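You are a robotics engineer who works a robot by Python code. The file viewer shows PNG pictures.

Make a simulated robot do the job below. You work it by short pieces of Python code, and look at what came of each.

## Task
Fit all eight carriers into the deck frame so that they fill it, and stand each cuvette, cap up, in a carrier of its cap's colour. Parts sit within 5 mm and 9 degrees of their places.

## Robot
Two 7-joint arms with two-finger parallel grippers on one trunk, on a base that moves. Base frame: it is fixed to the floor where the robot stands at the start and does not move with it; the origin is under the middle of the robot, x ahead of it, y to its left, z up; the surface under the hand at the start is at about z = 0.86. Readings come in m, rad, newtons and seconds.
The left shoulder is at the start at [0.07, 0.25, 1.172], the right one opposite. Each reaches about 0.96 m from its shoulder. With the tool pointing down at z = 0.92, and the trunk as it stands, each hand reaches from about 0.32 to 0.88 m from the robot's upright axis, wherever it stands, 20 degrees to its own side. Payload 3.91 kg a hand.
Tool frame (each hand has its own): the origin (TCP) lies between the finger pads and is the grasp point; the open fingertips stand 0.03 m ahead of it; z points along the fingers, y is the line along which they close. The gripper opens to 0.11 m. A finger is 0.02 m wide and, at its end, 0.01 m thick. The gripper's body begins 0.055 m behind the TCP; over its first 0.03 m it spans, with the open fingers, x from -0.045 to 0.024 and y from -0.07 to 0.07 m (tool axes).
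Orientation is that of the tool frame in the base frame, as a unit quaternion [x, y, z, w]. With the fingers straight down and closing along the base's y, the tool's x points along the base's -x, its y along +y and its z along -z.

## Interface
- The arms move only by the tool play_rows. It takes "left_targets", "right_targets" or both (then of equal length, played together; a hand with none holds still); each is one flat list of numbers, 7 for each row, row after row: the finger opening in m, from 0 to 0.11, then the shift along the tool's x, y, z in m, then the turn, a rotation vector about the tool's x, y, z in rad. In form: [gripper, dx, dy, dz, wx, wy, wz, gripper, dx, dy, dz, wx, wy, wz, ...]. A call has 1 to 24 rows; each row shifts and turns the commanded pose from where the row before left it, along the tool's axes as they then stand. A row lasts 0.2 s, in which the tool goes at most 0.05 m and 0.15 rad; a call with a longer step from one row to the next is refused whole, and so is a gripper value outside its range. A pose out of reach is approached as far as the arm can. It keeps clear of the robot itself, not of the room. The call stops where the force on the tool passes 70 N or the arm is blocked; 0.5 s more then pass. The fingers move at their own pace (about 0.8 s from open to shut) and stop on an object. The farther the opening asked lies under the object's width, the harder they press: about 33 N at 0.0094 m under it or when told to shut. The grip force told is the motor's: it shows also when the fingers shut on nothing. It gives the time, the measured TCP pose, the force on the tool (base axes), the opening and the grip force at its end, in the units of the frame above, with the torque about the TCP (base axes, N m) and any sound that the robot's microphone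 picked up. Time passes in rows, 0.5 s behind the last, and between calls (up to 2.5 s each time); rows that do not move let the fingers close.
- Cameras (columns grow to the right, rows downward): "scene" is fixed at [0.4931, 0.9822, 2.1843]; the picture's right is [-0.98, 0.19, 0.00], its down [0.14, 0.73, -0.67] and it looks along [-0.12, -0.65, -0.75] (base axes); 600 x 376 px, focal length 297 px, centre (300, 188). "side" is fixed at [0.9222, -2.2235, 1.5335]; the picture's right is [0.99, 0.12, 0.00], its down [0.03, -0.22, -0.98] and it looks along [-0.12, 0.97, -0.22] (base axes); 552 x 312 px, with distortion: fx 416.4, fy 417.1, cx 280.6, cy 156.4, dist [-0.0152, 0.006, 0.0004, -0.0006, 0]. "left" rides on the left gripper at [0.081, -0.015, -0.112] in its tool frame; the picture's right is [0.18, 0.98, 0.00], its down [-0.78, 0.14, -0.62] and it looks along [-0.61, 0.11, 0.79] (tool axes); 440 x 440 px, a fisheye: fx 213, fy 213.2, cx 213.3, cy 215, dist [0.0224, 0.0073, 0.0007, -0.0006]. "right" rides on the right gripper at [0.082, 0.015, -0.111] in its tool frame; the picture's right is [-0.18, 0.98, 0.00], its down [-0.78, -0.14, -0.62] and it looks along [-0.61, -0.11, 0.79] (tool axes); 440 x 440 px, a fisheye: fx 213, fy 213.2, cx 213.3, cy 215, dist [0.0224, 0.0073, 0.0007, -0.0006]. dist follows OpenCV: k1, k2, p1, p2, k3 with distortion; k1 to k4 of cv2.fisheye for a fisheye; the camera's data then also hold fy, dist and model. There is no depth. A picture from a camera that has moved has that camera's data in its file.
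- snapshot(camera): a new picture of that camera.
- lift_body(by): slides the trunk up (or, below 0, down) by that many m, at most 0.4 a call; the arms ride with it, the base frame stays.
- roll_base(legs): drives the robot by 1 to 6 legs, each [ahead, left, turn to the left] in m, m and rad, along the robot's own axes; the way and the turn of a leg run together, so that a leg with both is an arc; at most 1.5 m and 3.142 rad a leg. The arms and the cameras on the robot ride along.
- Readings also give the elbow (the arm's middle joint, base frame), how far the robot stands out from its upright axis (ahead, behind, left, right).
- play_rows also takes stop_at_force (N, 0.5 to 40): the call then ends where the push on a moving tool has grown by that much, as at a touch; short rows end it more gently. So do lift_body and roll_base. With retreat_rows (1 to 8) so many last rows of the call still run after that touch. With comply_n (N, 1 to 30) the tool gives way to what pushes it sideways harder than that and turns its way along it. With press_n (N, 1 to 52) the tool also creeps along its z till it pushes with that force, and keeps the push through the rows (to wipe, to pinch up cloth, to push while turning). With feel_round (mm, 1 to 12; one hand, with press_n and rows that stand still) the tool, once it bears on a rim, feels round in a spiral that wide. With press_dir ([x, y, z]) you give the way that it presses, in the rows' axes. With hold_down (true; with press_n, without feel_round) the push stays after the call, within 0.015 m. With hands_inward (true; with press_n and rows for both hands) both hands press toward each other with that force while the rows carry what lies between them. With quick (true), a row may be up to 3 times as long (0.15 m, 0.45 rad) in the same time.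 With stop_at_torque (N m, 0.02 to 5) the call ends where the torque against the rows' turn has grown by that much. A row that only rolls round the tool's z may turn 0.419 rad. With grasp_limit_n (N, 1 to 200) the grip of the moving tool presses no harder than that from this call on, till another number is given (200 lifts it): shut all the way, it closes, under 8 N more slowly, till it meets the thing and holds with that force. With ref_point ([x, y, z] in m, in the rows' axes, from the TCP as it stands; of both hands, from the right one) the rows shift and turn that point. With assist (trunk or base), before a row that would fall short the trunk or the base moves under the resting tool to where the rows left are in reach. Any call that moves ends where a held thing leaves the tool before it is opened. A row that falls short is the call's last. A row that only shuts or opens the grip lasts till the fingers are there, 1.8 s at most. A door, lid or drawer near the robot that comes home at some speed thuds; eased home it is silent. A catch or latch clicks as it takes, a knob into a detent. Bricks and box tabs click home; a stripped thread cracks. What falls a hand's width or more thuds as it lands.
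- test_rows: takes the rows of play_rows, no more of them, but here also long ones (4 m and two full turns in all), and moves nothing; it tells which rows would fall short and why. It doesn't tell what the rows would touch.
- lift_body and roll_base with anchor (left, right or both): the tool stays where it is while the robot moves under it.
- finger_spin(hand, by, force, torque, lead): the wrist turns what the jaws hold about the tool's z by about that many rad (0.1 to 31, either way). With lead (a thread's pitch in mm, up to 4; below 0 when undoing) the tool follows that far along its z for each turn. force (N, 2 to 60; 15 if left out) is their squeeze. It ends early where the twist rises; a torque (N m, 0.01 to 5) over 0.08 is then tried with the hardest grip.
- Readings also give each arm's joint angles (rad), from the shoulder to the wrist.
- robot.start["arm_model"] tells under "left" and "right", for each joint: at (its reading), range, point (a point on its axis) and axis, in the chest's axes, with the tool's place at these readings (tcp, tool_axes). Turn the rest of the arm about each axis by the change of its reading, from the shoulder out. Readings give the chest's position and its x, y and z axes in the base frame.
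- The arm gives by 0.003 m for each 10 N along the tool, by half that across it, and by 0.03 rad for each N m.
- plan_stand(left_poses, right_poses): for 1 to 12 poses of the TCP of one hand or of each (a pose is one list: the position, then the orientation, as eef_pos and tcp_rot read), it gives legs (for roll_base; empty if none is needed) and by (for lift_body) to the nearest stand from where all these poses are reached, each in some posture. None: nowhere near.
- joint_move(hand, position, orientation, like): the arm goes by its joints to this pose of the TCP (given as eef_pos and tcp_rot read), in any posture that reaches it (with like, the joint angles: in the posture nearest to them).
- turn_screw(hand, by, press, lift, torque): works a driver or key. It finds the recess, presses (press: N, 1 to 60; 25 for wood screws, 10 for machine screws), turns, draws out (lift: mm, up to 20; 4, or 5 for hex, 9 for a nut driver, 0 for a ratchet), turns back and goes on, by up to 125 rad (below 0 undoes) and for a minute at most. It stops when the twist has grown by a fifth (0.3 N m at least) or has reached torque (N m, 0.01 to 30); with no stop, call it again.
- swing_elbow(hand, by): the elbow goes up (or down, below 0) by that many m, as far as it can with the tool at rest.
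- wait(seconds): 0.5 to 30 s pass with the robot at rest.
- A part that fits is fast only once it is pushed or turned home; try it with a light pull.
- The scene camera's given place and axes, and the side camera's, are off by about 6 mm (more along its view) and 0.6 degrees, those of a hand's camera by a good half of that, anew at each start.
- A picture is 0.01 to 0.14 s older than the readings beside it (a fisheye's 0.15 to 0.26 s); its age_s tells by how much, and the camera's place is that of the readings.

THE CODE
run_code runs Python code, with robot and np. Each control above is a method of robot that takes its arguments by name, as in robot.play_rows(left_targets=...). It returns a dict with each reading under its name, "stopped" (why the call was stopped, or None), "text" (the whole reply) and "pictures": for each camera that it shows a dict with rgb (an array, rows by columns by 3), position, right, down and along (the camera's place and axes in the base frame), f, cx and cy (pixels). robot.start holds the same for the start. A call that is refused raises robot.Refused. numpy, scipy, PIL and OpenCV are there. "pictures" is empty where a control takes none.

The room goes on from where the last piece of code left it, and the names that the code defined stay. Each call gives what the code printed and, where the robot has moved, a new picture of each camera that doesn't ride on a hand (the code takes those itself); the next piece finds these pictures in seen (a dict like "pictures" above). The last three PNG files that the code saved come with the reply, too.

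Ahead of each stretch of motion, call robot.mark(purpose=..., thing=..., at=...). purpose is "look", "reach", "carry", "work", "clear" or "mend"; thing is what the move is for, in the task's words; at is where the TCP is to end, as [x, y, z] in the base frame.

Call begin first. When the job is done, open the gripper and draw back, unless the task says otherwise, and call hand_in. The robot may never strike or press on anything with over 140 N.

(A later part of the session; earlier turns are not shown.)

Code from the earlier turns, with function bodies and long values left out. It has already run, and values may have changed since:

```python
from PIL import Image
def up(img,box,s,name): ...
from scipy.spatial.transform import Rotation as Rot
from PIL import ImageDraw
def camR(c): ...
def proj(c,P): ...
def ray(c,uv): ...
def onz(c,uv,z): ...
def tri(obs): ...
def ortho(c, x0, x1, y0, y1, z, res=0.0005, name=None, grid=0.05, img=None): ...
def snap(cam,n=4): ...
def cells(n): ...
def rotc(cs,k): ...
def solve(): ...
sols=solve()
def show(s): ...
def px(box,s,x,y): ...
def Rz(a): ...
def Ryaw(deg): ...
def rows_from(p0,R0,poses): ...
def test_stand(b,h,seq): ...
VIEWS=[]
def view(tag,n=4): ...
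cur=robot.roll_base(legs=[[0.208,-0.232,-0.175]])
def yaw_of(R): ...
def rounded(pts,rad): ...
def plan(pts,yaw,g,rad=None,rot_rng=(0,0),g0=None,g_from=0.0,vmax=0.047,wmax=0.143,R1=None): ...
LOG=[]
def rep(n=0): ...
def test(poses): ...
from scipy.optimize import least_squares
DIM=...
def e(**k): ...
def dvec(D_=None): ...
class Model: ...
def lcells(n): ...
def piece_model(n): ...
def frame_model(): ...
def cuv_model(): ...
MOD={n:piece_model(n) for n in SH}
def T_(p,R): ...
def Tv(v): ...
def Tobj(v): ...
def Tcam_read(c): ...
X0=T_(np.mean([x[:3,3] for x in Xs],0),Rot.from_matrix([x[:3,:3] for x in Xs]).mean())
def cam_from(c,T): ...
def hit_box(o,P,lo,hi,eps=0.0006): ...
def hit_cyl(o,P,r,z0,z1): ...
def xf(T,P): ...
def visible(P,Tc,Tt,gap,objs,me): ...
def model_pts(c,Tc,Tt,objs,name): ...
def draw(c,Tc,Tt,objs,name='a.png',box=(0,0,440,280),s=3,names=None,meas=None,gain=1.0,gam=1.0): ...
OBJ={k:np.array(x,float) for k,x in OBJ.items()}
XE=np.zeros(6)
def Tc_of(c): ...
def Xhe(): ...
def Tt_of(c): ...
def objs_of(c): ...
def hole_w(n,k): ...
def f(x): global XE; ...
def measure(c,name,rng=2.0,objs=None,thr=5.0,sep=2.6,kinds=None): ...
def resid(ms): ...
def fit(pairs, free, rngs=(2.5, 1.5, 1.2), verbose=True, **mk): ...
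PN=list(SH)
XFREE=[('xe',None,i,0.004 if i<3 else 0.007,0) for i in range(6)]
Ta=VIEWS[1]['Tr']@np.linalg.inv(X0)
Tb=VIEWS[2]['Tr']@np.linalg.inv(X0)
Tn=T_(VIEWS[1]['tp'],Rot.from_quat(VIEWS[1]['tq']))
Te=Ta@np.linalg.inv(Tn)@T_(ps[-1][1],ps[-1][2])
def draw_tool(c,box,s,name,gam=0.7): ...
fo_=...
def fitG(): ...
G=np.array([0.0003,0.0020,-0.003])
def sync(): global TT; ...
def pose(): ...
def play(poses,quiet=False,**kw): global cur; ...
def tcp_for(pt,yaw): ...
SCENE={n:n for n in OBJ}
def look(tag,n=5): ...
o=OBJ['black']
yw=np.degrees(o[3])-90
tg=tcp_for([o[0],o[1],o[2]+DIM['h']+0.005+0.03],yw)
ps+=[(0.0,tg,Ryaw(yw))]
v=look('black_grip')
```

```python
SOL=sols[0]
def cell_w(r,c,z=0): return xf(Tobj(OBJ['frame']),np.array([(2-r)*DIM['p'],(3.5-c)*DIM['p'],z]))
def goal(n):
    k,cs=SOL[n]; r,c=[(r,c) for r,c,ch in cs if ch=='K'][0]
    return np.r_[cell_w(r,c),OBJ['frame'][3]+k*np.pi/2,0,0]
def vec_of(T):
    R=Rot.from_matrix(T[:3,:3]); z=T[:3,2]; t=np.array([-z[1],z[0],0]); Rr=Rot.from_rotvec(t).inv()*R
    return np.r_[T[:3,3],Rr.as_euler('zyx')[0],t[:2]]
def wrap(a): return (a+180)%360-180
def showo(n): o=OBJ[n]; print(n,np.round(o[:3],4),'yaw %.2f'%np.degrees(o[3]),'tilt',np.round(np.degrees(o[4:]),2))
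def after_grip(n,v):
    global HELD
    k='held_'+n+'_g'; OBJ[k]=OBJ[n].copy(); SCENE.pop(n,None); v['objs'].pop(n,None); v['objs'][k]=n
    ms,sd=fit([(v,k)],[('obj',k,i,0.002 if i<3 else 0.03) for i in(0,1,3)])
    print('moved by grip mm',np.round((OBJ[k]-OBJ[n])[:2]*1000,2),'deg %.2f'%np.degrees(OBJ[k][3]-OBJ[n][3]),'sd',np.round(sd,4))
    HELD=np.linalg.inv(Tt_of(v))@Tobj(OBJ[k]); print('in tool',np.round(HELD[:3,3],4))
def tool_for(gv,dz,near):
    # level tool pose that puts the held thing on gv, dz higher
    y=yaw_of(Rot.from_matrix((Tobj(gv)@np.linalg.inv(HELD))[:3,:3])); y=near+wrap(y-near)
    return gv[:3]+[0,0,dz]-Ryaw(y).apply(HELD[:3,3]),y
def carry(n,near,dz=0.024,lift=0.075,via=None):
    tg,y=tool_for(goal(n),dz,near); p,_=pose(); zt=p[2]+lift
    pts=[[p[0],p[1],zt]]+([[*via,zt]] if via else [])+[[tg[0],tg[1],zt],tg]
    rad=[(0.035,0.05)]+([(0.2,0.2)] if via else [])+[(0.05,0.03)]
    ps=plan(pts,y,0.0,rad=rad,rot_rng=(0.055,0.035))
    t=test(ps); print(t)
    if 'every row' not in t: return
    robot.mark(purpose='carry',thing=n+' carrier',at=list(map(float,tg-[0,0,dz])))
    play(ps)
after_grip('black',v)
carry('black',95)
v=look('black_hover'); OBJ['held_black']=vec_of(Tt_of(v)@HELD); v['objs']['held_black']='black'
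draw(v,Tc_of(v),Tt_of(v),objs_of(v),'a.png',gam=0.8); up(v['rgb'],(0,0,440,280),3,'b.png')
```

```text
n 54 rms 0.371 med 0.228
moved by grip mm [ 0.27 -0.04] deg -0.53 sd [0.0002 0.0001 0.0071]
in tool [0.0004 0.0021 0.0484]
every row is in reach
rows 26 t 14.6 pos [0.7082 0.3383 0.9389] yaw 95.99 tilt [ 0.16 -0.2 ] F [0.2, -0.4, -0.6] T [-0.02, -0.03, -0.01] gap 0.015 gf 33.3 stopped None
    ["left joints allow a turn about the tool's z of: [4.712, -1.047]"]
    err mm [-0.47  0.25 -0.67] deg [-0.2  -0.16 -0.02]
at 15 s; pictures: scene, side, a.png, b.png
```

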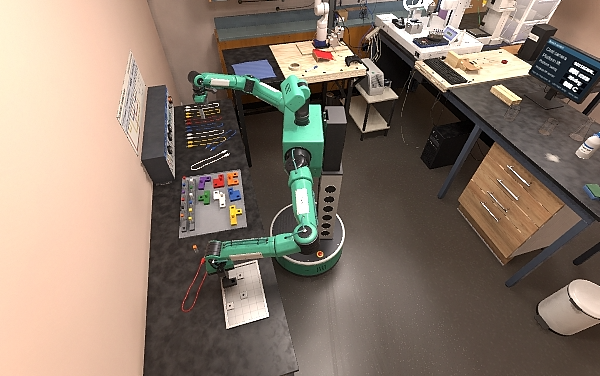

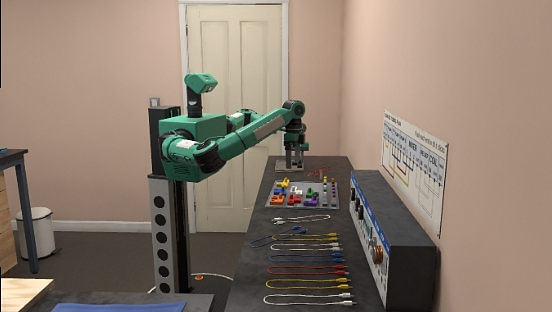

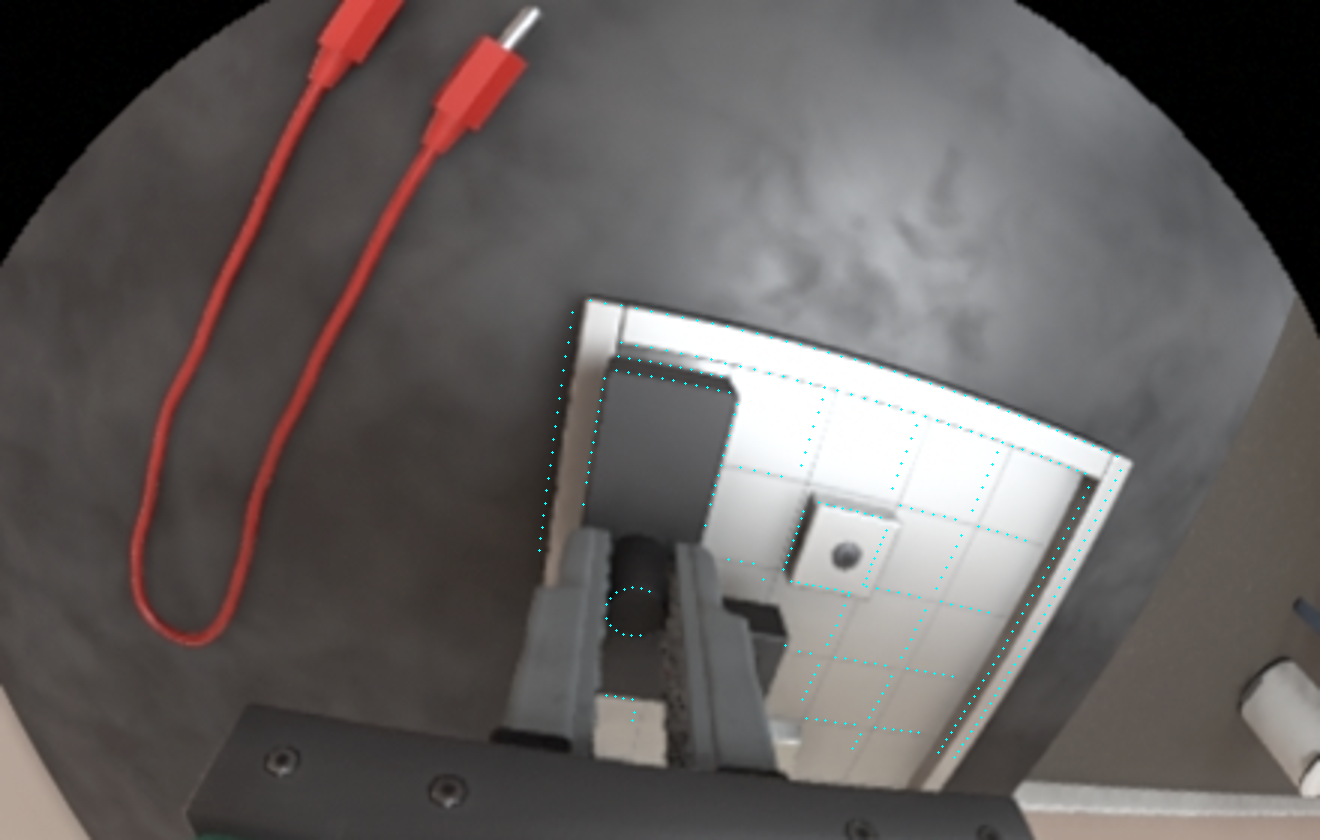

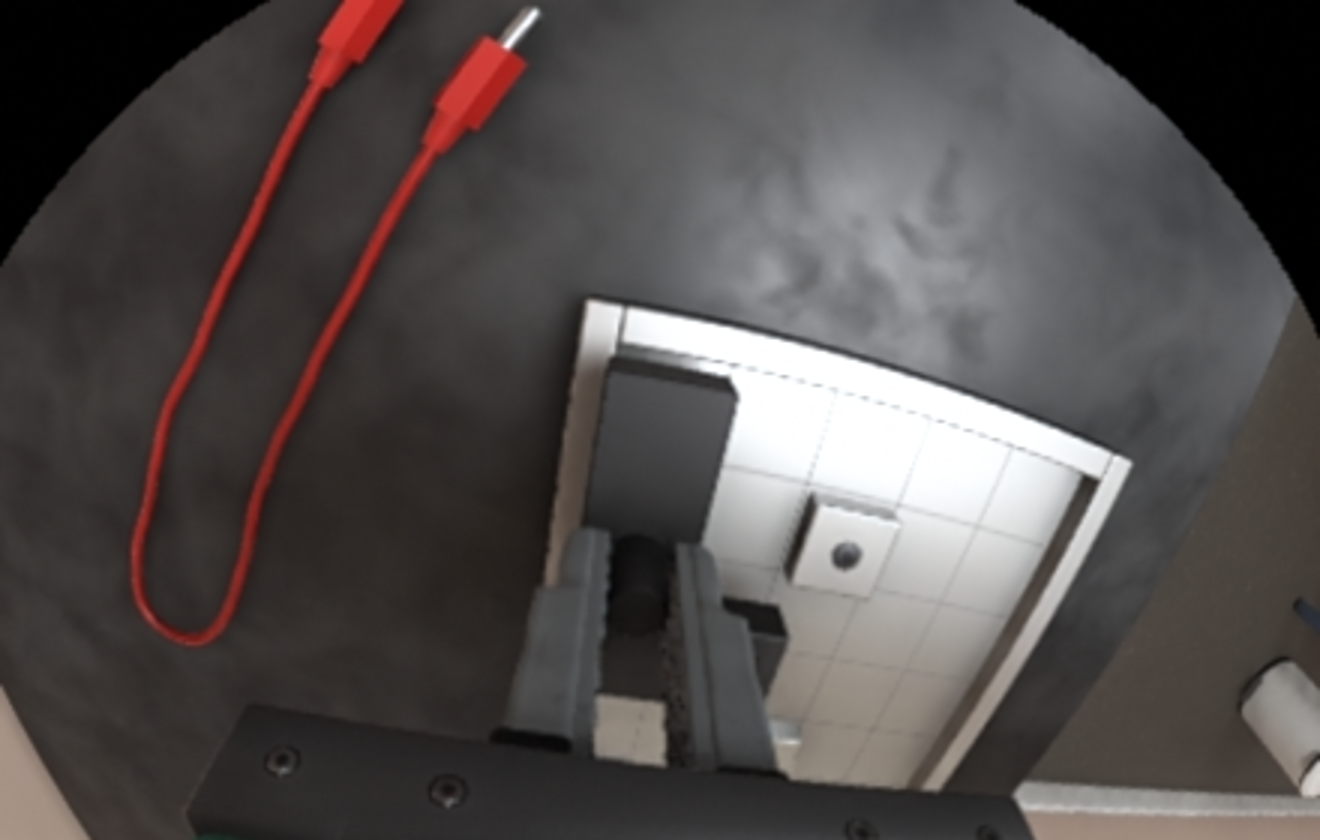

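```python
def dvfree(c,st=0.0015,sr=0.004): return [('dv',c,i,st if i<3 else sr,0) for i in range(6)]
v['dv'][0]=-0.0028
ms,sd=fit([(v,'frame')],dvfree(v,0.003,0.006),rngs=(3,2,1.5))
print(np.round(v['dv'],4))
pairs=[(c,n) for c in VIEWS for n in c['objs'] if not n.startswith('held')]
free=XFREE+[('dim',k,0,0.003) for k in['p','s','h','w','kr','kh','fo','ft','fh','bs','bh']]+[('objs',PN,2,0.005)]+[('obj',n,i,0.005 if i<3 else 0.05) for n in PN for i in(0,1,3)]+[('obj','frame',i,0.005 if i<3 else 0.05) for i in(0,1,2,3)]+sum([dvfree(c,0.001,0.003) for c in VIEWS],[])
import copy,time
SAVE=(XE.copy(),dict(DIM),copy.deepcopy(OBJ))
Xold=Xhe(); t0=time.time()
ms,sd=fit(pairs,free,rngs=(1.5,1.2)); print(time.time()-t0)
print(np.round(XE,4),np.round(sd[:17],4)); print({k:round(float(x),5) for k,x in DIM.items()})
for n in PN+['frame']: showo(n)
for c in VIEWS: print(c['tag'],np.round(c['dv'],4))
G2=fitG()
HELD=Xhe()@np.linalg.inv(Xold)@HELD; print(HELD[:3,3])
OBJ['held_black']=vec_of(Tt_of(v)@HELD)
draw(v,Tc_of(v),Tt_of(v),objs_of(v),'a.png',box=(170,85,390,270),s=6); up(v['rgb'],(170,85,390,270),6,'b.png')
```

```text
n 321 rms 0.290 med 0.172
[-0.0041 -0.0009  0.0018  0.0028  0.0054  0.0043]
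n 3655 rms 0.256 med 0.141
4.0617969036102295
[ 0.0033 -0.0002  0.0006  0.0109 -0.0003 -0.0031] [0.0006 0.0017 0.0021 0.0016 0.0022 0.0024 0.0001 0.     0.0001 0.0001
 0.0001 0.0002 0.0001 0.0001 0.0002 0.0001 0.0003]
{'one': 1.0, 'p': 0.03208, 's': 0.00061, 'h': 0.01672, 'w': 0.01396, 'kr': 0.00661, 'kh': 0.02451, 'fo': 0.00094, 'ft': 0.00961, 'fh': 0.0104, 'bs': 0.00199, 'bh': 0.00998, 'cw': 0.014, 'ch': 0.012, 'cl': 0.056, 'bw': 0.0125}
yellow [ 0.6617 -0.0127  0.8668] yaw 1.72 tilt [0. 0.]
blue [ 0.6659 -0.1823  0.8668] yaw 8.08 tilt [0. 0.]
white [ 0.72   -0.1734  0.8668] yaw 1.87 tilt [0. 0.]
green [ 0.8063 -0.1838  0.8668] yaw -0.86 tilt [0. 0.]
red [ 0.7243 -0.303   0.8668] yaw 2.20 tilt [0. 0.]
orange [ 0.6676 -0.3049  0.8668] yaw 1.11 tilt [0. 0.]
purple [ 0.8379 -0.303   0.8668] yaw -5.40 tilt [0. 0.]
black [ 0.8023 -0.0695  0.8668] yaw 1.75 tilt [0. 0.]
frame [0.6335 0.4102 0.8681] yaw 5.67 tilt [0. 0.]
start [-0.0001  0.0002 -0.0006  0.0017  0.0011  0.0006]
mat0 [ 0.0009 -0.0003 -0.0001  0.0004  0.001  -0.0015]
black_pre [-0.      0.0004 -0.0001 -0.0002  0.0009 -0.0002]
black_grip [-0.0001  0.0004  0.0003  0.0003 -0.0015 -0.0006]
black_hover [-0.0005 -0.0006  0.0005 -0.0002 -0.0014  0.0012]
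[ 0.0004  0.0016 -0.003   0.0005 -0.005 ] [ 0.5 -0.9 -0.1  0.9  0.4 -0.8 -0.3  0.6  0.5 -0.5 -0.2  1.1  0.3 -0.4
 -1.1  0.   1. ]
[0.00045777 0.00145424 0.04894866]
at 15 s; pictures: a.png, b.png
```

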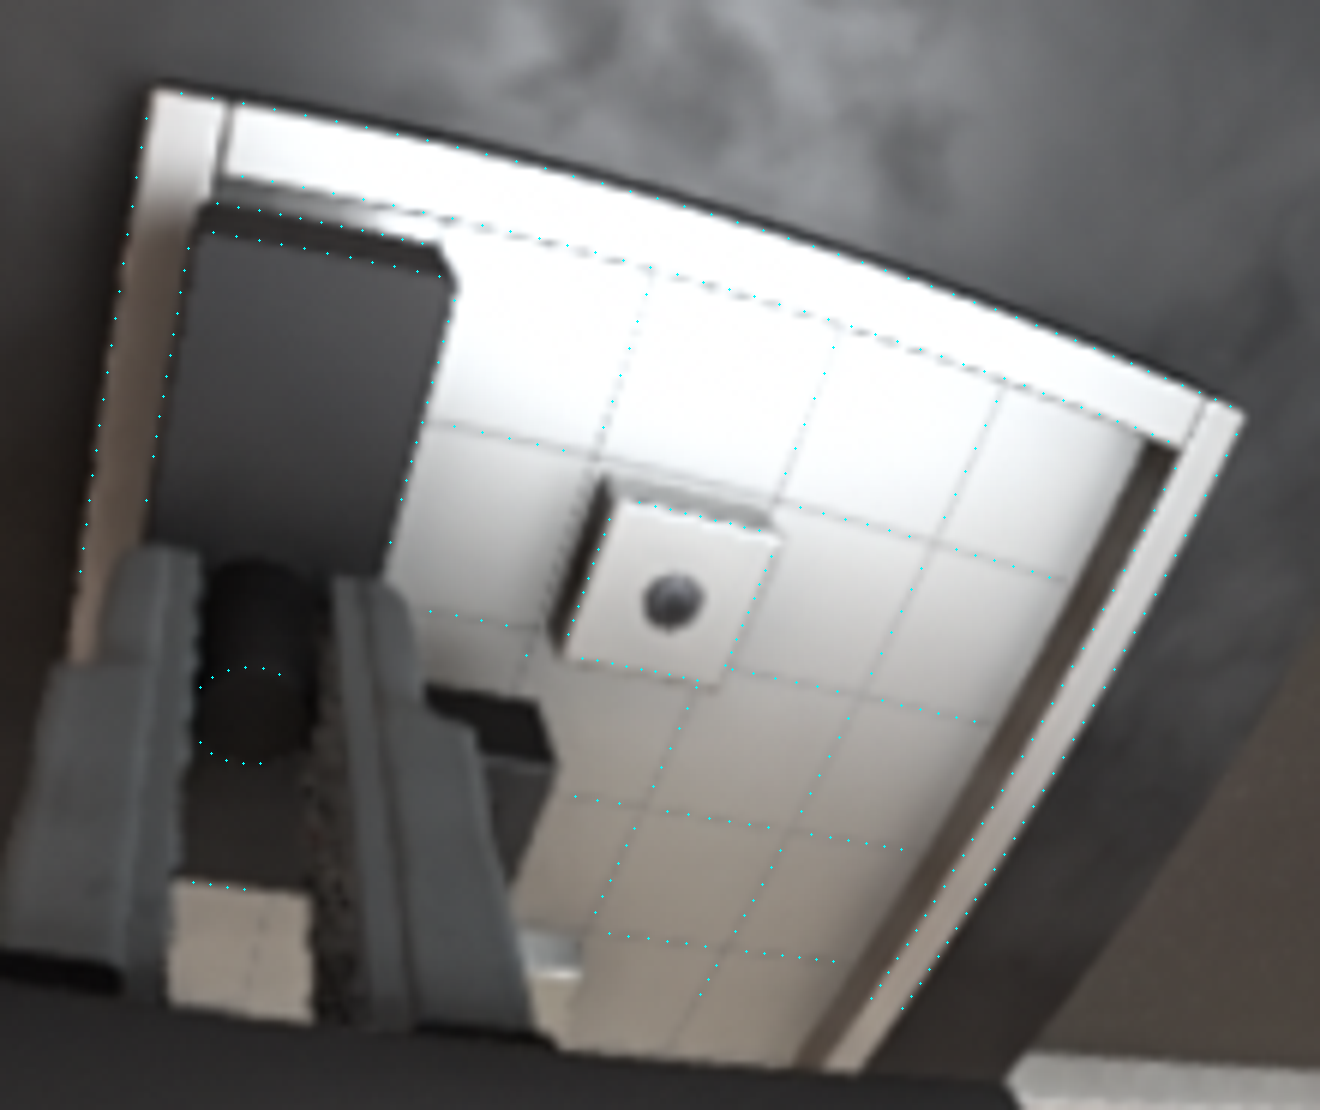

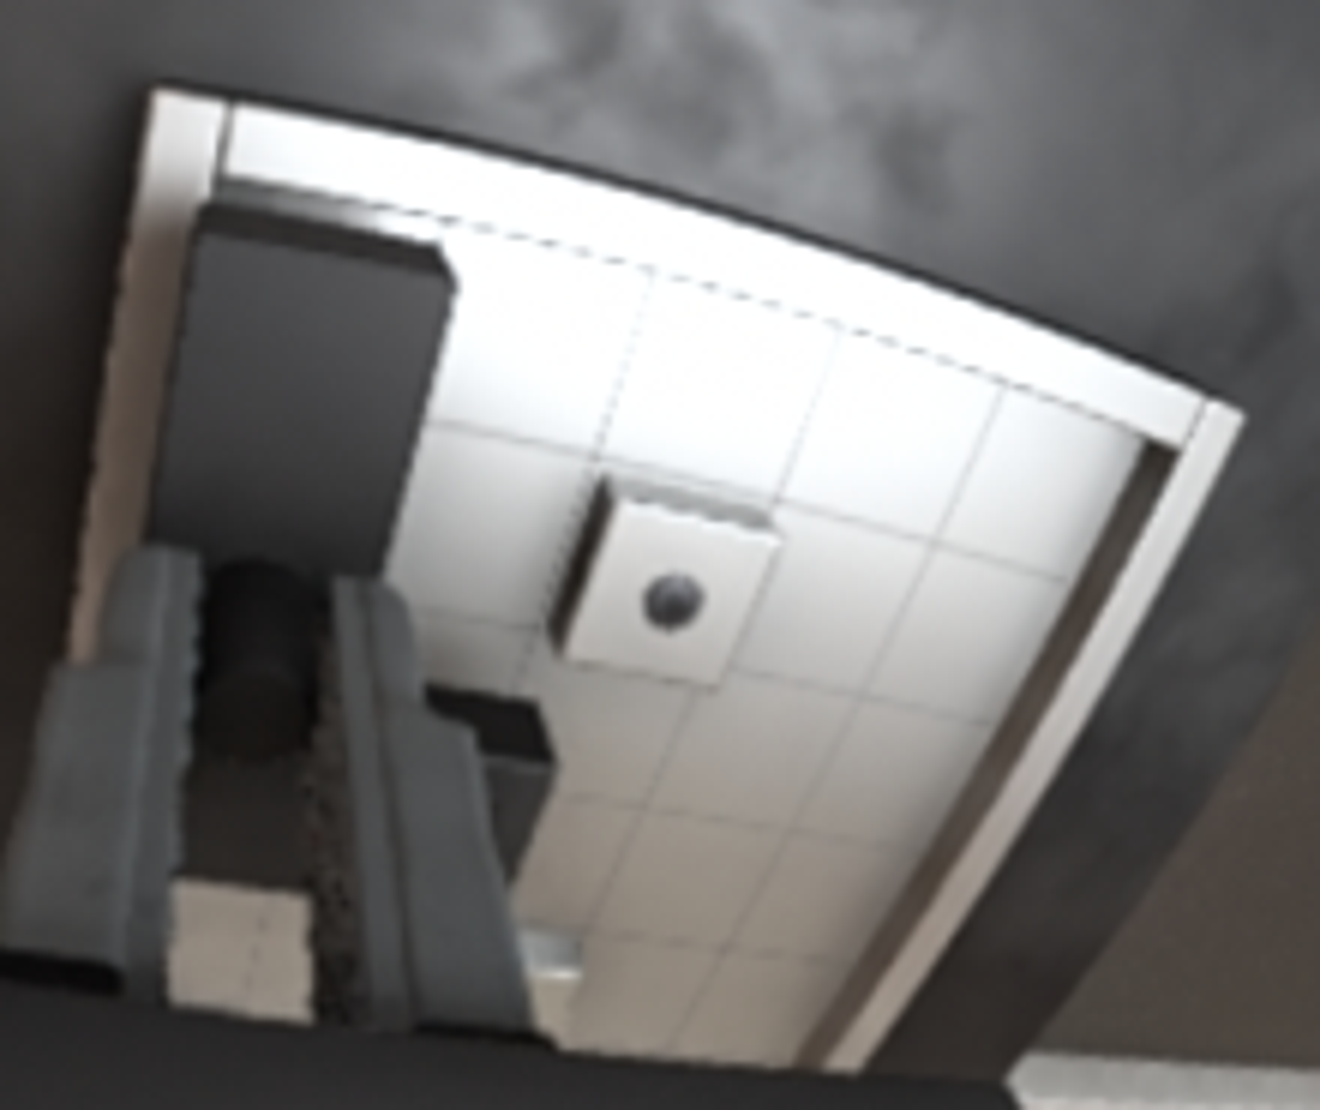

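```python
G=np.array([0.0004,0.0015,-0.003])
def visible(P,Tc,Tt,gap,objs,me):
    ok=np.ones(len(P),bool); dv=dvec()
    for name,(m,T) in objs.items():
        Ti=np.linalg.inv(T); o=xf(Ti,Tc[:3,3]); Pl=xf(Ti,P); M=MOD[m]; mg=-0.0002 if name==me else (0.0015 if (m=='cuv' or name.startswith('held')) else 0.001 if me=='frame' else 0.0)
        for lo,hi in M.boxes@dv: ok&=~hit_box(o,Pl,lo-mg,hi+mg)
        if M.cyl: ok&=~hit_cyl(o,Pl,DIM['kr']+0.0025,DIM['h'],DIM['h']+DIM['kh'])
    Ti=np.linalg.inv(Tt); o=xf(Ti,Tc[:3,3])-G; Pl=xf(Ti,P)-G; g=gap/2
    for sg in(-1,1):
        for (xa,ya,yb,za,zb) in [(0.011,g-0.0008,g+0.011,-0.06,0.031),(0.012,g-0.0008,g+0.018,-0.06,0.006)]:
            ys=sorted([sg*ya,sg*yb]); ok&=~hit_box(o,Pl,np.array([-xa,ys[0],za]),np.array([xa,ys[1],zb]),1e-5)
    ok&=~hit_box(o,Pl,np.array([-0.2,-0.09,-0.1]),np.array([0.018,0.09,-0.053]))
    return ok
def fit_held(n,views,m=None,prior=(0.0007,0.006)):
    global HELD
    Hs=[];W=[]
    for c in views:
        k='held_'+c['tag']; 
        for kk in [kk for kk in c['objs'] if kk.startswith('held')]: c['objs'].pop(kk)
        OBJ[k]=vec_of(Tt_of(c)@HELD); c['objs'][k]=m or n
        ms,sd=fit([(c,k)],[('obj',k,i,prior[0] if i<3 else prior[1]) for i in(0,1,3)],rngs=(2,1.3),verbose=False)
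        H=np.linalg.inv(Tt_of(c))@Tobj(OBJ[k]); Hs.append(H); rs=np.concatenate(resid(ms))
        print(' held',c['tag'],np.round(H[:3,3]*1000,2),'dyaw %.2f'%np.degrees(Rot.from_matrix(HELD[:3,:3].T@H[:3,:3]).as_rotvec()[2]),'n',len(rs),'rms %.2f'%np.sqrt(np.mean(rs**2)),'sd',np.round(sd*1000,2))
    HELD=T_(np.mean([H[:3,3] for H in Hs],0),Rot.from_matrix([H[:3,:3] for H in Hs]).mean())
vg=VIEWS[3]
HELD=np.linalg.inv(Tt_of(vg))@Tobj(OBJ['black'])
fit_held('black',[vg,v])
def place_target(v,gv):
    Tt=Tt_of(v); ov=vec_of(Tt@HELD); d=gv[:3]-ov[:3]; dy=wrap(np.degrees(gv[3]-ov[3]))
    p,R=pose(); y=yaw_of(R)+dy
    tg=p+R.apply(HELD[:3,3])+d-Ryaw(y).apply(HELD[:3,3])
    print(' to go mm',np.round(d*1000,2),'dyaw %.2f'%dy,'held tilt',np.round(np.degrees(ov[4:]),2))
    return tg,y
def lower(tg,y,over=0.002,force=5,g=0.0,first=0.004):
    p,R=pose(); z0=p[2]-first; z1=tg[2]-over; n=int(np.ceil((z0-z1)/0.005))
    ps=[(g,[tg[0],tg[1],z],Ryaw(y)) for z in np.linspace(z0,z1,n+1)]
    play(ps,stop_at_force=force); print('  above goal mm %.2f'%((pose()[0][2]-tg[2])*1000))
    return pose()[0][2]-tg[2]
tg,y=place_target(v,goal('black'))
draw(v,Tc_of(v),Tt_of(v),objs_of(v),'a.png',box=(170,85,390,270),s=5)
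robot.mark(purpose='carry',thing='black carrier',at=list(map(float,tg)))
lower(tg,y)
v=look('black_down'); OBJ['held_black']=vec_of(Tt_of(v)@HELD); v['objs']['held_black']='black'; v['dv']=VIEWS[-2]['dv'].copy()
fit([(v,'frame')],dvfree(v,0.0015,0.002),rngs=(2,1.3)); print(np.round(v['dv'],4))
fit_held('black',[v]); place_target(v,goal('black'))
draw(v,Tc_of(v),Tt_of(v),objs_of(v),'b.png',box=(170,85,410,270),s=5)
```

```text
held black_grip [ 0.77  1.8  48.52] dyaw -0.05 n 64 rms 0.31 sd [0.15 0.1  3.96]
 held black_hover [ 0.69  1.69 48.52] dyaw -0.08 n 68 rms 0.24 sd [0.11 0.1  3.18]
 to go mm [ -2.2   -0.5  -21.44] dyaw -0.35 held tilt [ 0.1  -0.05]
rows 5 t 16.4 pos [0.7065 0.3368 0.9181] yaw 95.68 tilt [-0.05  0.08] F [-0.8, 0.3, 0.3] T [-0.02, -0.03, 0.02] gap 0.015 gf 32.3 stopped stopped in row 5 (left hand): the force on the tool changed by as much as was asked; the commanded pose now lies on the row's line, as far along as the tool got
    ["left joints allow a turn about the tool's z of: [4.712, -1.047]", "stopped in row 5 (left hand): the force on the tool changed by as much as was asked; the commanded pose now lies on the row's line, as far along as the tool got"]
    err mm [ 0.29 -0.83  2.71] deg [0.08 0.05 0.03]
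  above goal mm 0.71
n 321 rms 0.208 med 0.110
[-0.0009 -0.0001  0.0009 -0.0004  0.0001  0.0011]
 held black_down [ 0.61  1.78 48.52] dyaw -0.00 n 55 rms 0.49 sd [0.14 0.11 3.71]
 to go mm [-0.14 -0.09 -0.74] dyaw -0.08 held tilt [0.37 0.21]
at 16 s; pictures: scene, side, a.png, b.png
```

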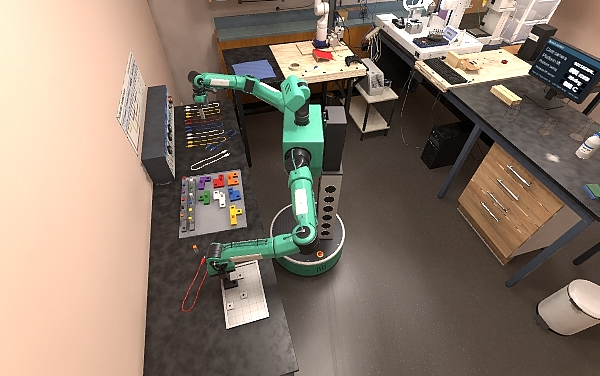

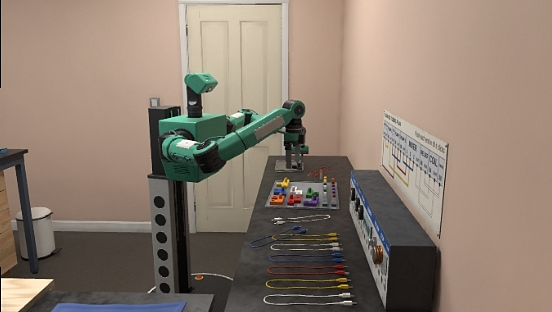

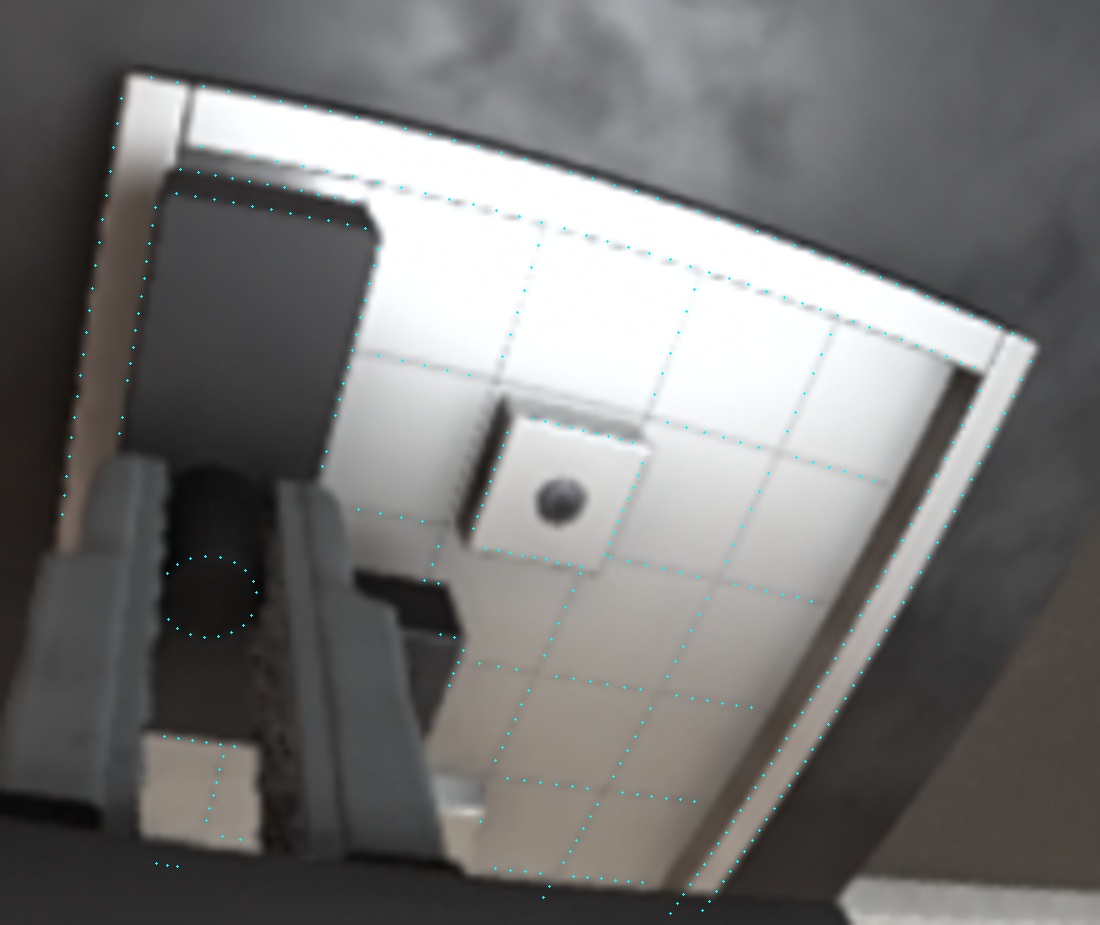

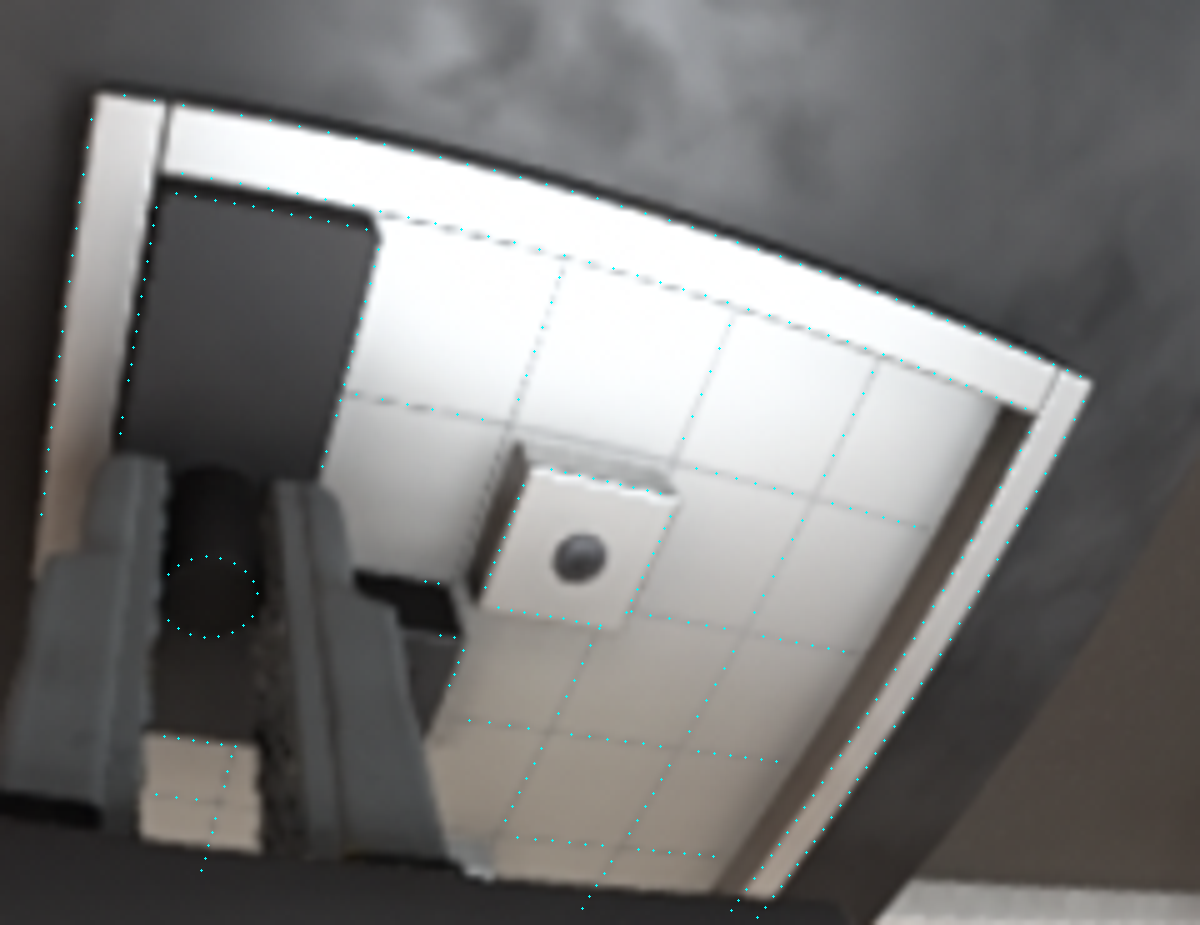

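```python
def sync(pred=None):
    global TT
    Tc=Tcam_read(robot.snapshot(camera='left')['pictures']['left'])@np.linalg.inv(X0); Tr=T_(cur['left_eef_pos'],Rot.from_quat(cur['left_tcp_rot']))
    Ts=[Tc,Tr]+([pred,pred] if pred is not None else [])
    TT=T_(np.mean([T[:3,3] for T in Ts],0),Rot.from_matrix([T[:3,:3] for T in Ts]).mean()); return Tc,Tr
def play(poses,quiet=False,**kw):
    global cur
    rows=rows_from(*pose(),poses)
    for i in range(0,len(rows),24*7):
        cur=robot.play_rows(left_targets=rows[i:i+24*7],**kw)
        if cur['stopped']: break
    pred=T_(poses[-1][1],poses[-1][2])
    Tc,Tr=sync(None if cur['stopped'] else pred); LOG.append(dict({k:x for k,x in cur.items() if k!='pictures'},Tc=Tc,Tr=Tr,tgt=poses[-1]))
    if not quiet:
        rep(len(poses)); print('    err mm cam',np.round((Tc-pred)[:3,3]*1000,1),'tcp',np.round((Tr-pred)[:3,3]*1000,1))
    return cur
def rep(n=0):
    p,R=pose(); y=yaw_of(R)
    print('rows',n,'t',cur['time'],'pos',np.round(p,4),'yaw %.2f'%y,'tilt',np.round(np.degrees(R.apply([0,0,1])[:2]),2),'F',cur['left_ft_force'],'gap',cur['left_finger_gap'],'gf',cur['left_gripper_force'],'q',cur['left_joint angles'],'stop:',(cur['stopped'] or '')[:70])
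    extra=[l for l in cur['text'].split('\n') if not l.startswith(('time','left_','right_','trunk travel','robot x','stands','chest','left joints allow','stopped in row'))]
    if extra: print('   ',extra)
def placed(n,v):
    k=n+'_in'; OBJ[k]=vec_of(Tt_of(v)@HELD); OBJ[k][2]=OBJ['frame'][2]; OBJ[k][4:]=0; SCENE[k]=n
def release(thing,g=0.03):
    p,R=pose(); robot.mark(purpose='clear',thing=thing,at=list(map(float,p))); play([(g,p,R)],quiet=True)
def fetch(n,rel,via=None,zt=0.99):
    o=OBJ[n]; yw=np.degrees(o[3])+rel; p,_=pose()
    tg=tcp_for([o[0],o[1],o[2]+DIM['h']+0.005+0.03],yw)
    pts=[[p[0],p[1],zt]]+([[*via,zt]] if via else [])+[[tg[0],tg[1],zt],tg]
    rad=[(0.04,0.06)]+([(0.2,0.2)] if via else [])+[(0.06,0.035)]
    ps=plan(pts,yw,0.036,rad=rad,rot_rng=(0.04,0.04),g0=0.03,g_from=0.06)+[(0.0,tg,Ryaw(yw))]
    t=test(ps)
    if 'every row' not in t: print(t); raise RuntimeError
    robot.mark(purpose='reach',thing=n+' carrier',at=list(map(float,tg)))
    play(ps)
    v=look(n+'_grip'); others=[k for k in v['objs'] if k in PN and k!=n]
    ms=[m for m in (measure(v,k,2.5) for k in others) if m is not None]
    if sum(len(m['idx']) for m in ms)>30: fit([(v,m['name']) for m in ms],dvfree(v,0.001,0.002),rngs=(2.5,1.5)); print('dv',np.round(v['dv'],4))
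    after_grip(n,v); draw(v,Tc_of(v),Tt_of(v),objs_of(v),'a.png'); return v
placed('black',v); showo('black_in')
release('black carrier')
vg=fetch('white',0)
```

```text
black_in [0.7054 0.3368 0.8681] yaw -174.24 tilt [0. 0.]
rows 16 t 21.2 pos [ 0.7196 -0.1752  0.9149] yaw 1.88 tilt [-0.08 -0.01] F [0.0, 0.0, 0.0] gap 0.0149 gf 32.9 q [1.272, 0.768, -1.388, 2.009, 1.365, -1.635, 1.429] stop: 
    err mm cam [-0.7 -0.8 -1. ] tcp [-2.9 -0.6 -1.5]
n 704 rms 0.453 med 0.229
dv [-0.0022 -0.      0.0015  0.0024  0.0006  0.0002]
n 154 rms 0.321 med 0.111
moved by grip mm [ 0.21 -2.55] deg 1.07 sd [0.0001 0.0001 0.0016]
in tool [0.0003 0.0017 0.0463]
at 21 s; pictures: scene, side, a.png
```

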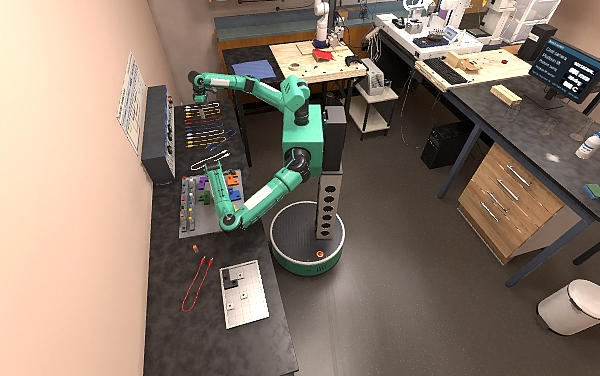

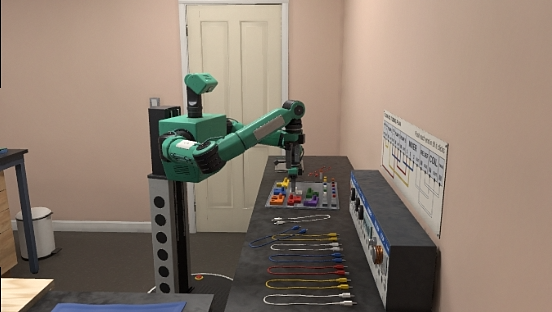

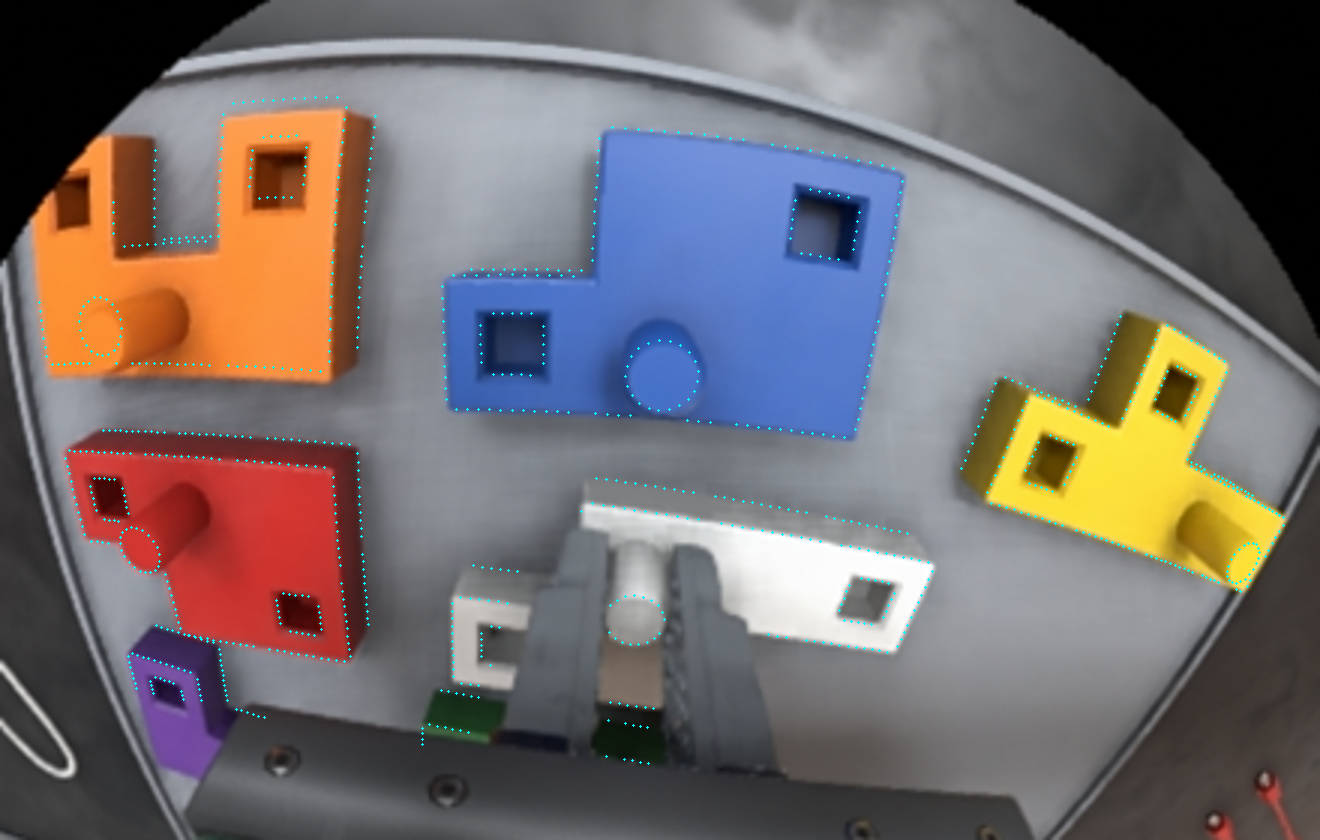

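```python
OBJ['orange'][0]+=0.0025
fit([(vg,'orange')],[('obj','orange',i,0.005 if i<3 else 0.05) for i in(0,1,3)],rngs=(3,2,1.5))
def full_ba(views,dims=('p','s','h','w','kr','kh','fo','ft','fh','bs','bh'),extra=()):
    global G,HELD
    pairs=[(c,n) for c in views for n in c['objs'] if n in PN or n=='frame' or n in extra]
    free=XFREE+[('dim',k,0,0.003) for k in dims]+[('objs',PN,2,0.005)]+[('obj',n,i,0.005 if i<3 else 0.05) for n in PN+list(extra) for i in(0,1,3)]+[('obj','frame',i,0.005 if i<3 else 0.05) for i in(0,1,2,3)]+sum([dvfree(c,0.001,0.0025) for c in views],[])
    Xold=Xhe(); Fold=Tobj(OBJ['frame']); ms,sd=fit(pairs,free,rngs=(2,1.5,1.2))
    Dx=Xhe()@np.linalg.inv(Xold); HELD=Dx@HELD; G=xf(Dx,G+[0,0,0.025])-[0,0,0.025]
    for k in OBJ:
        if k.endswith('_in') and k not in extra: OBJ[k]=vec_of(Tobj(OBJ['frame'])@np.linalg.inv(Fold)@Tobj(OBJ[k]))
    print('XE',np.round(XE,4),'G',np.round(G,4)); print({k:round(float(DIM[k]),5) for k in dims})
    for n in PN+['frame']: showo(n)
    for c in views: print(c['tag'],'world mm',np.round(c['Tr'][:3,:3]@c['dv'][:3]*1000,1),np.round(c['dv'][3:],4))
full_ba(VIEWS)
k='held_white_g'; OBJ[k]=vec_of(Tt_of(vg)@HELD); OBJ[k][2]=OBJ['white'][2]; OBJ[k][4:]=0
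fit([(vg,k)],[('obj',k,i,0.002 if i<3 else 0.03) for i in(0,1,3)]); showo(k)
HELD=np.linalg.inv(Tt_of(vg))@Tobj(OBJ[k]); print(HELD[:3,3])
draw(vg,Tc_of(vg),Tt_of(vg),objs_of(vg),'a.png')
```

```text
n 158 rms 0.327 med 0.100
n 5029 rms 0.270 med 0.132
XE [ 0.0027 -0.0004  0.0006  0.0107 -0.0002 -0.0016] G [ 0.0004  0.0009 -0.0029]
{'p': 0.03204, 's': 0.00066, 'h': 0.01665, 'w': 0.01364, 'kr': 0.00655, 'kh': 0.02447, 'fo': 0.00094, 'ft': 0.00959, 'fh': 0.01033, 'bs': 0.00199, 'bh': 0.00997}
yellow [ 0.6615 -0.0124  0.8674] yaw 1.71 tilt [0. 0.]
blue [ 0.6658 -0.1815  0.8674] yaw 7.90 tilt [0. 0.]
white [ 0.7195 -0.1728  0.8674] yaw 1.73 tilt [0. 0.]
green [ 0.8058 -0.1834  0.8674] yaw -0.81 tilt [0. 0.]
red [ 0.7235 -0.3023  0.8674] yaw 1.80 tilt [0. 0.]
orange [ 0.6703 -0.3038  0.8674] yaw 1.61 tilt [0. 0.]
purple [ 0.8371 -0.3027  0.8674] yaw -5.31 tilt [0. 0.]
black [ 0.8018 -0.0693  0.8674] yaw 1.74 tilt [0. 0.]
frame [0.6339 0.4097 0.8686] yaw 5.64 tilt [0. 0.]
start world mm [-0.   0.1  0.6] [0.001  0.0007 0.    ]
mat0 world mm [-1.   2.  -0.1] [-0.0009 -0.0006 -0.0021]
black_pre world mm [-0.1 -0.5  0.9] [0.0014 0.0016 0.0004]
black_grip world mm [-0.1 -0.5  0.7] [ 0.001   0.0002 -0.0004]
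black_hover world mm [ 0.3 -0.5 -0.6] [-0.0005 -0.0012  0.0004]
black_down world mm [ 0.3  0.2 -0.6] [-0.0009 -0.0005  0.0011]
white_grip world mm [ 0.7 -0.9 -0.9] [ 0.0003 -0.0001  0.0003]
n 155 rms 0.320 med 0.196
held_white_g [ 0.7198 -0.1756  0.8674] yaw 2.83 tilt [0. 0.]
[0.00051347 0.00102913 0.046199  ]
at 21 s; pictures: a.png
```

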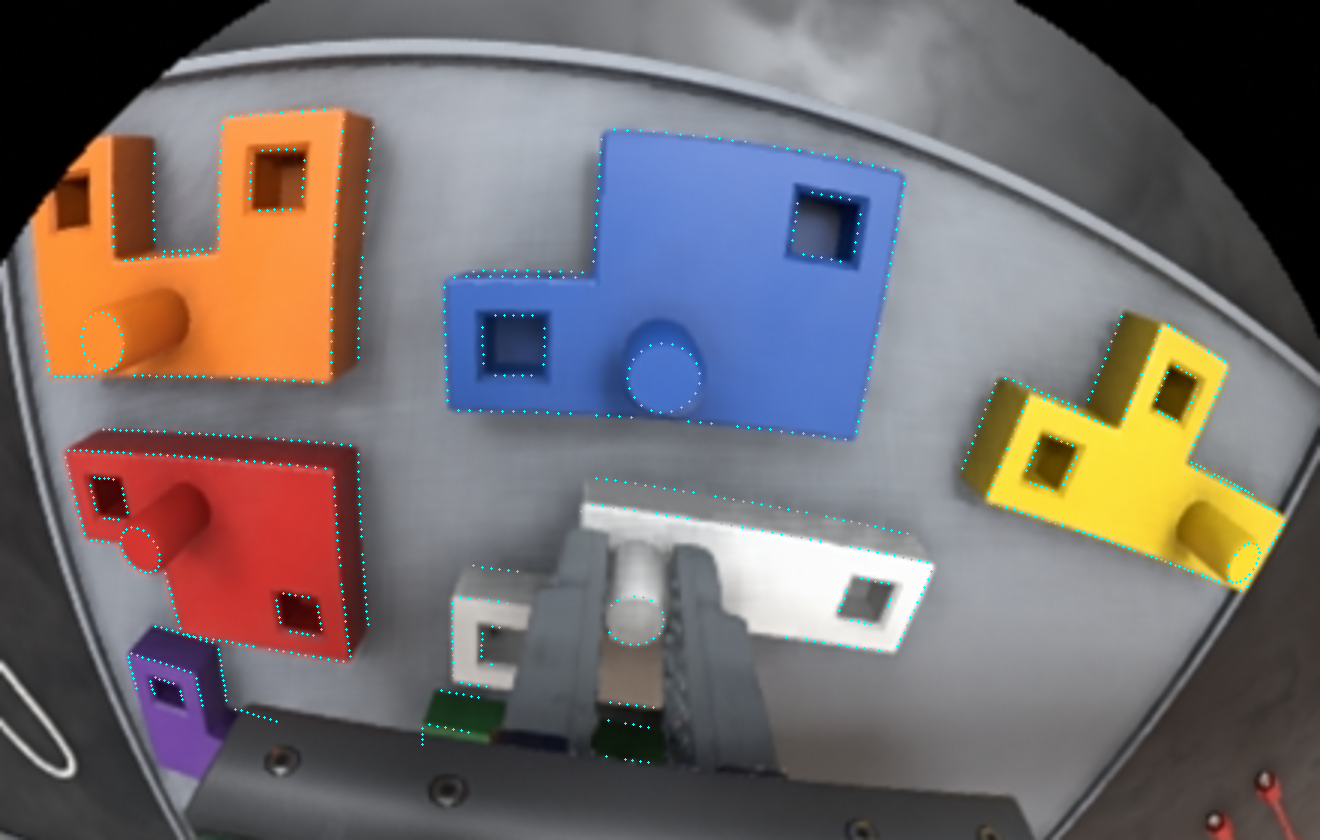

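```python
def hover_look(n,vg,tag='_hover',dv0=None,box=(60,0,440,270),s=3.5):
    v=look(n+tag); k='held_'+v['tag']
    if dv0 is not None: v['dv']=dv0.copy()
    OBJ[k]=vec_of(Tt_of(v)@HELD); v['objs'][k]=n
    ms,sd=fit([(v,'frame')],dvfree(v,0.0015,0.0025),rngs=(3,2,1.3)); print('dv',np.round(v['dv'],4),'sd',np.round(sd,4))
    for kk in v['objs']:
        if kk.endswith('_in'):
            m=measure(v,kk,1.5)
            if m is not None and len(m['idx'])>40:
                fit([(v,kk)],[('obj',kk,i,0.0003 if i<3 else 0.004) for i in(0,1,3)],rngs=(1.5,1.0),verbose=False)
                gv=goal(kk[:-3]); print('  ',kk,'off mm',np.round((OBJ[kk]-gv)[:2]*1000,2),'deg %.2f'%wrap(np.degrees(OBJ[kk][3]-gv[3])),len(m['idx']))
    fit_held(n,([vg] if vg is not None else [])+[v])
    tg,y=place_target(v,goal(n))
    draw(v,Tc_of(v),Tt_of(v),objs_of(v),'b.png',box=box,s=s)
    return v,tg,y
carry('white',5)
v,tg,y=hover_look('white',vg)
```

```text
every row is in reach
rows 17 t 25.6 pos [0.6641 0.4279 0.938 ] yaw 4.62 tilt [-0.07 -0.14] F [0.8, -0.9, -1.3] gap 0.0149 gf 33.1 q [1.239, 1.815, -1.443, 1.56, 1.658, -1.377, 0.005] stop: 
    err mm cam [-1.9 -0.  -1.3] tcp [-1.2  0.5 -1.8]
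n 602 rms 0.359 med 0.199
dv [-0.0008 -0.0004  0.0005  0.0007  0.0017  0.0001] sd [0.0002 0.0002 0.0001 0.0012 0.0007 0.0006]
   black_in off mm [ 0.38 -0.83] deg 0.20 159
 held white_grip [ 0.52  1.05 46.2 ] dyaw -0.01 n 156 rms 0.32 sd [0.07 0.1  1.55]
 held white_hover [ 0.63  1.03 46.2 ] dyaw -0.10 n 164 rms 0.37 sd [0.07 0.11 1.45]
 to go mm [  2.06   0.74 -21.96] dyaw -0.04 held tilt [-0.2   0.16]
at 26 s; pictures: scene, side, b.png
```

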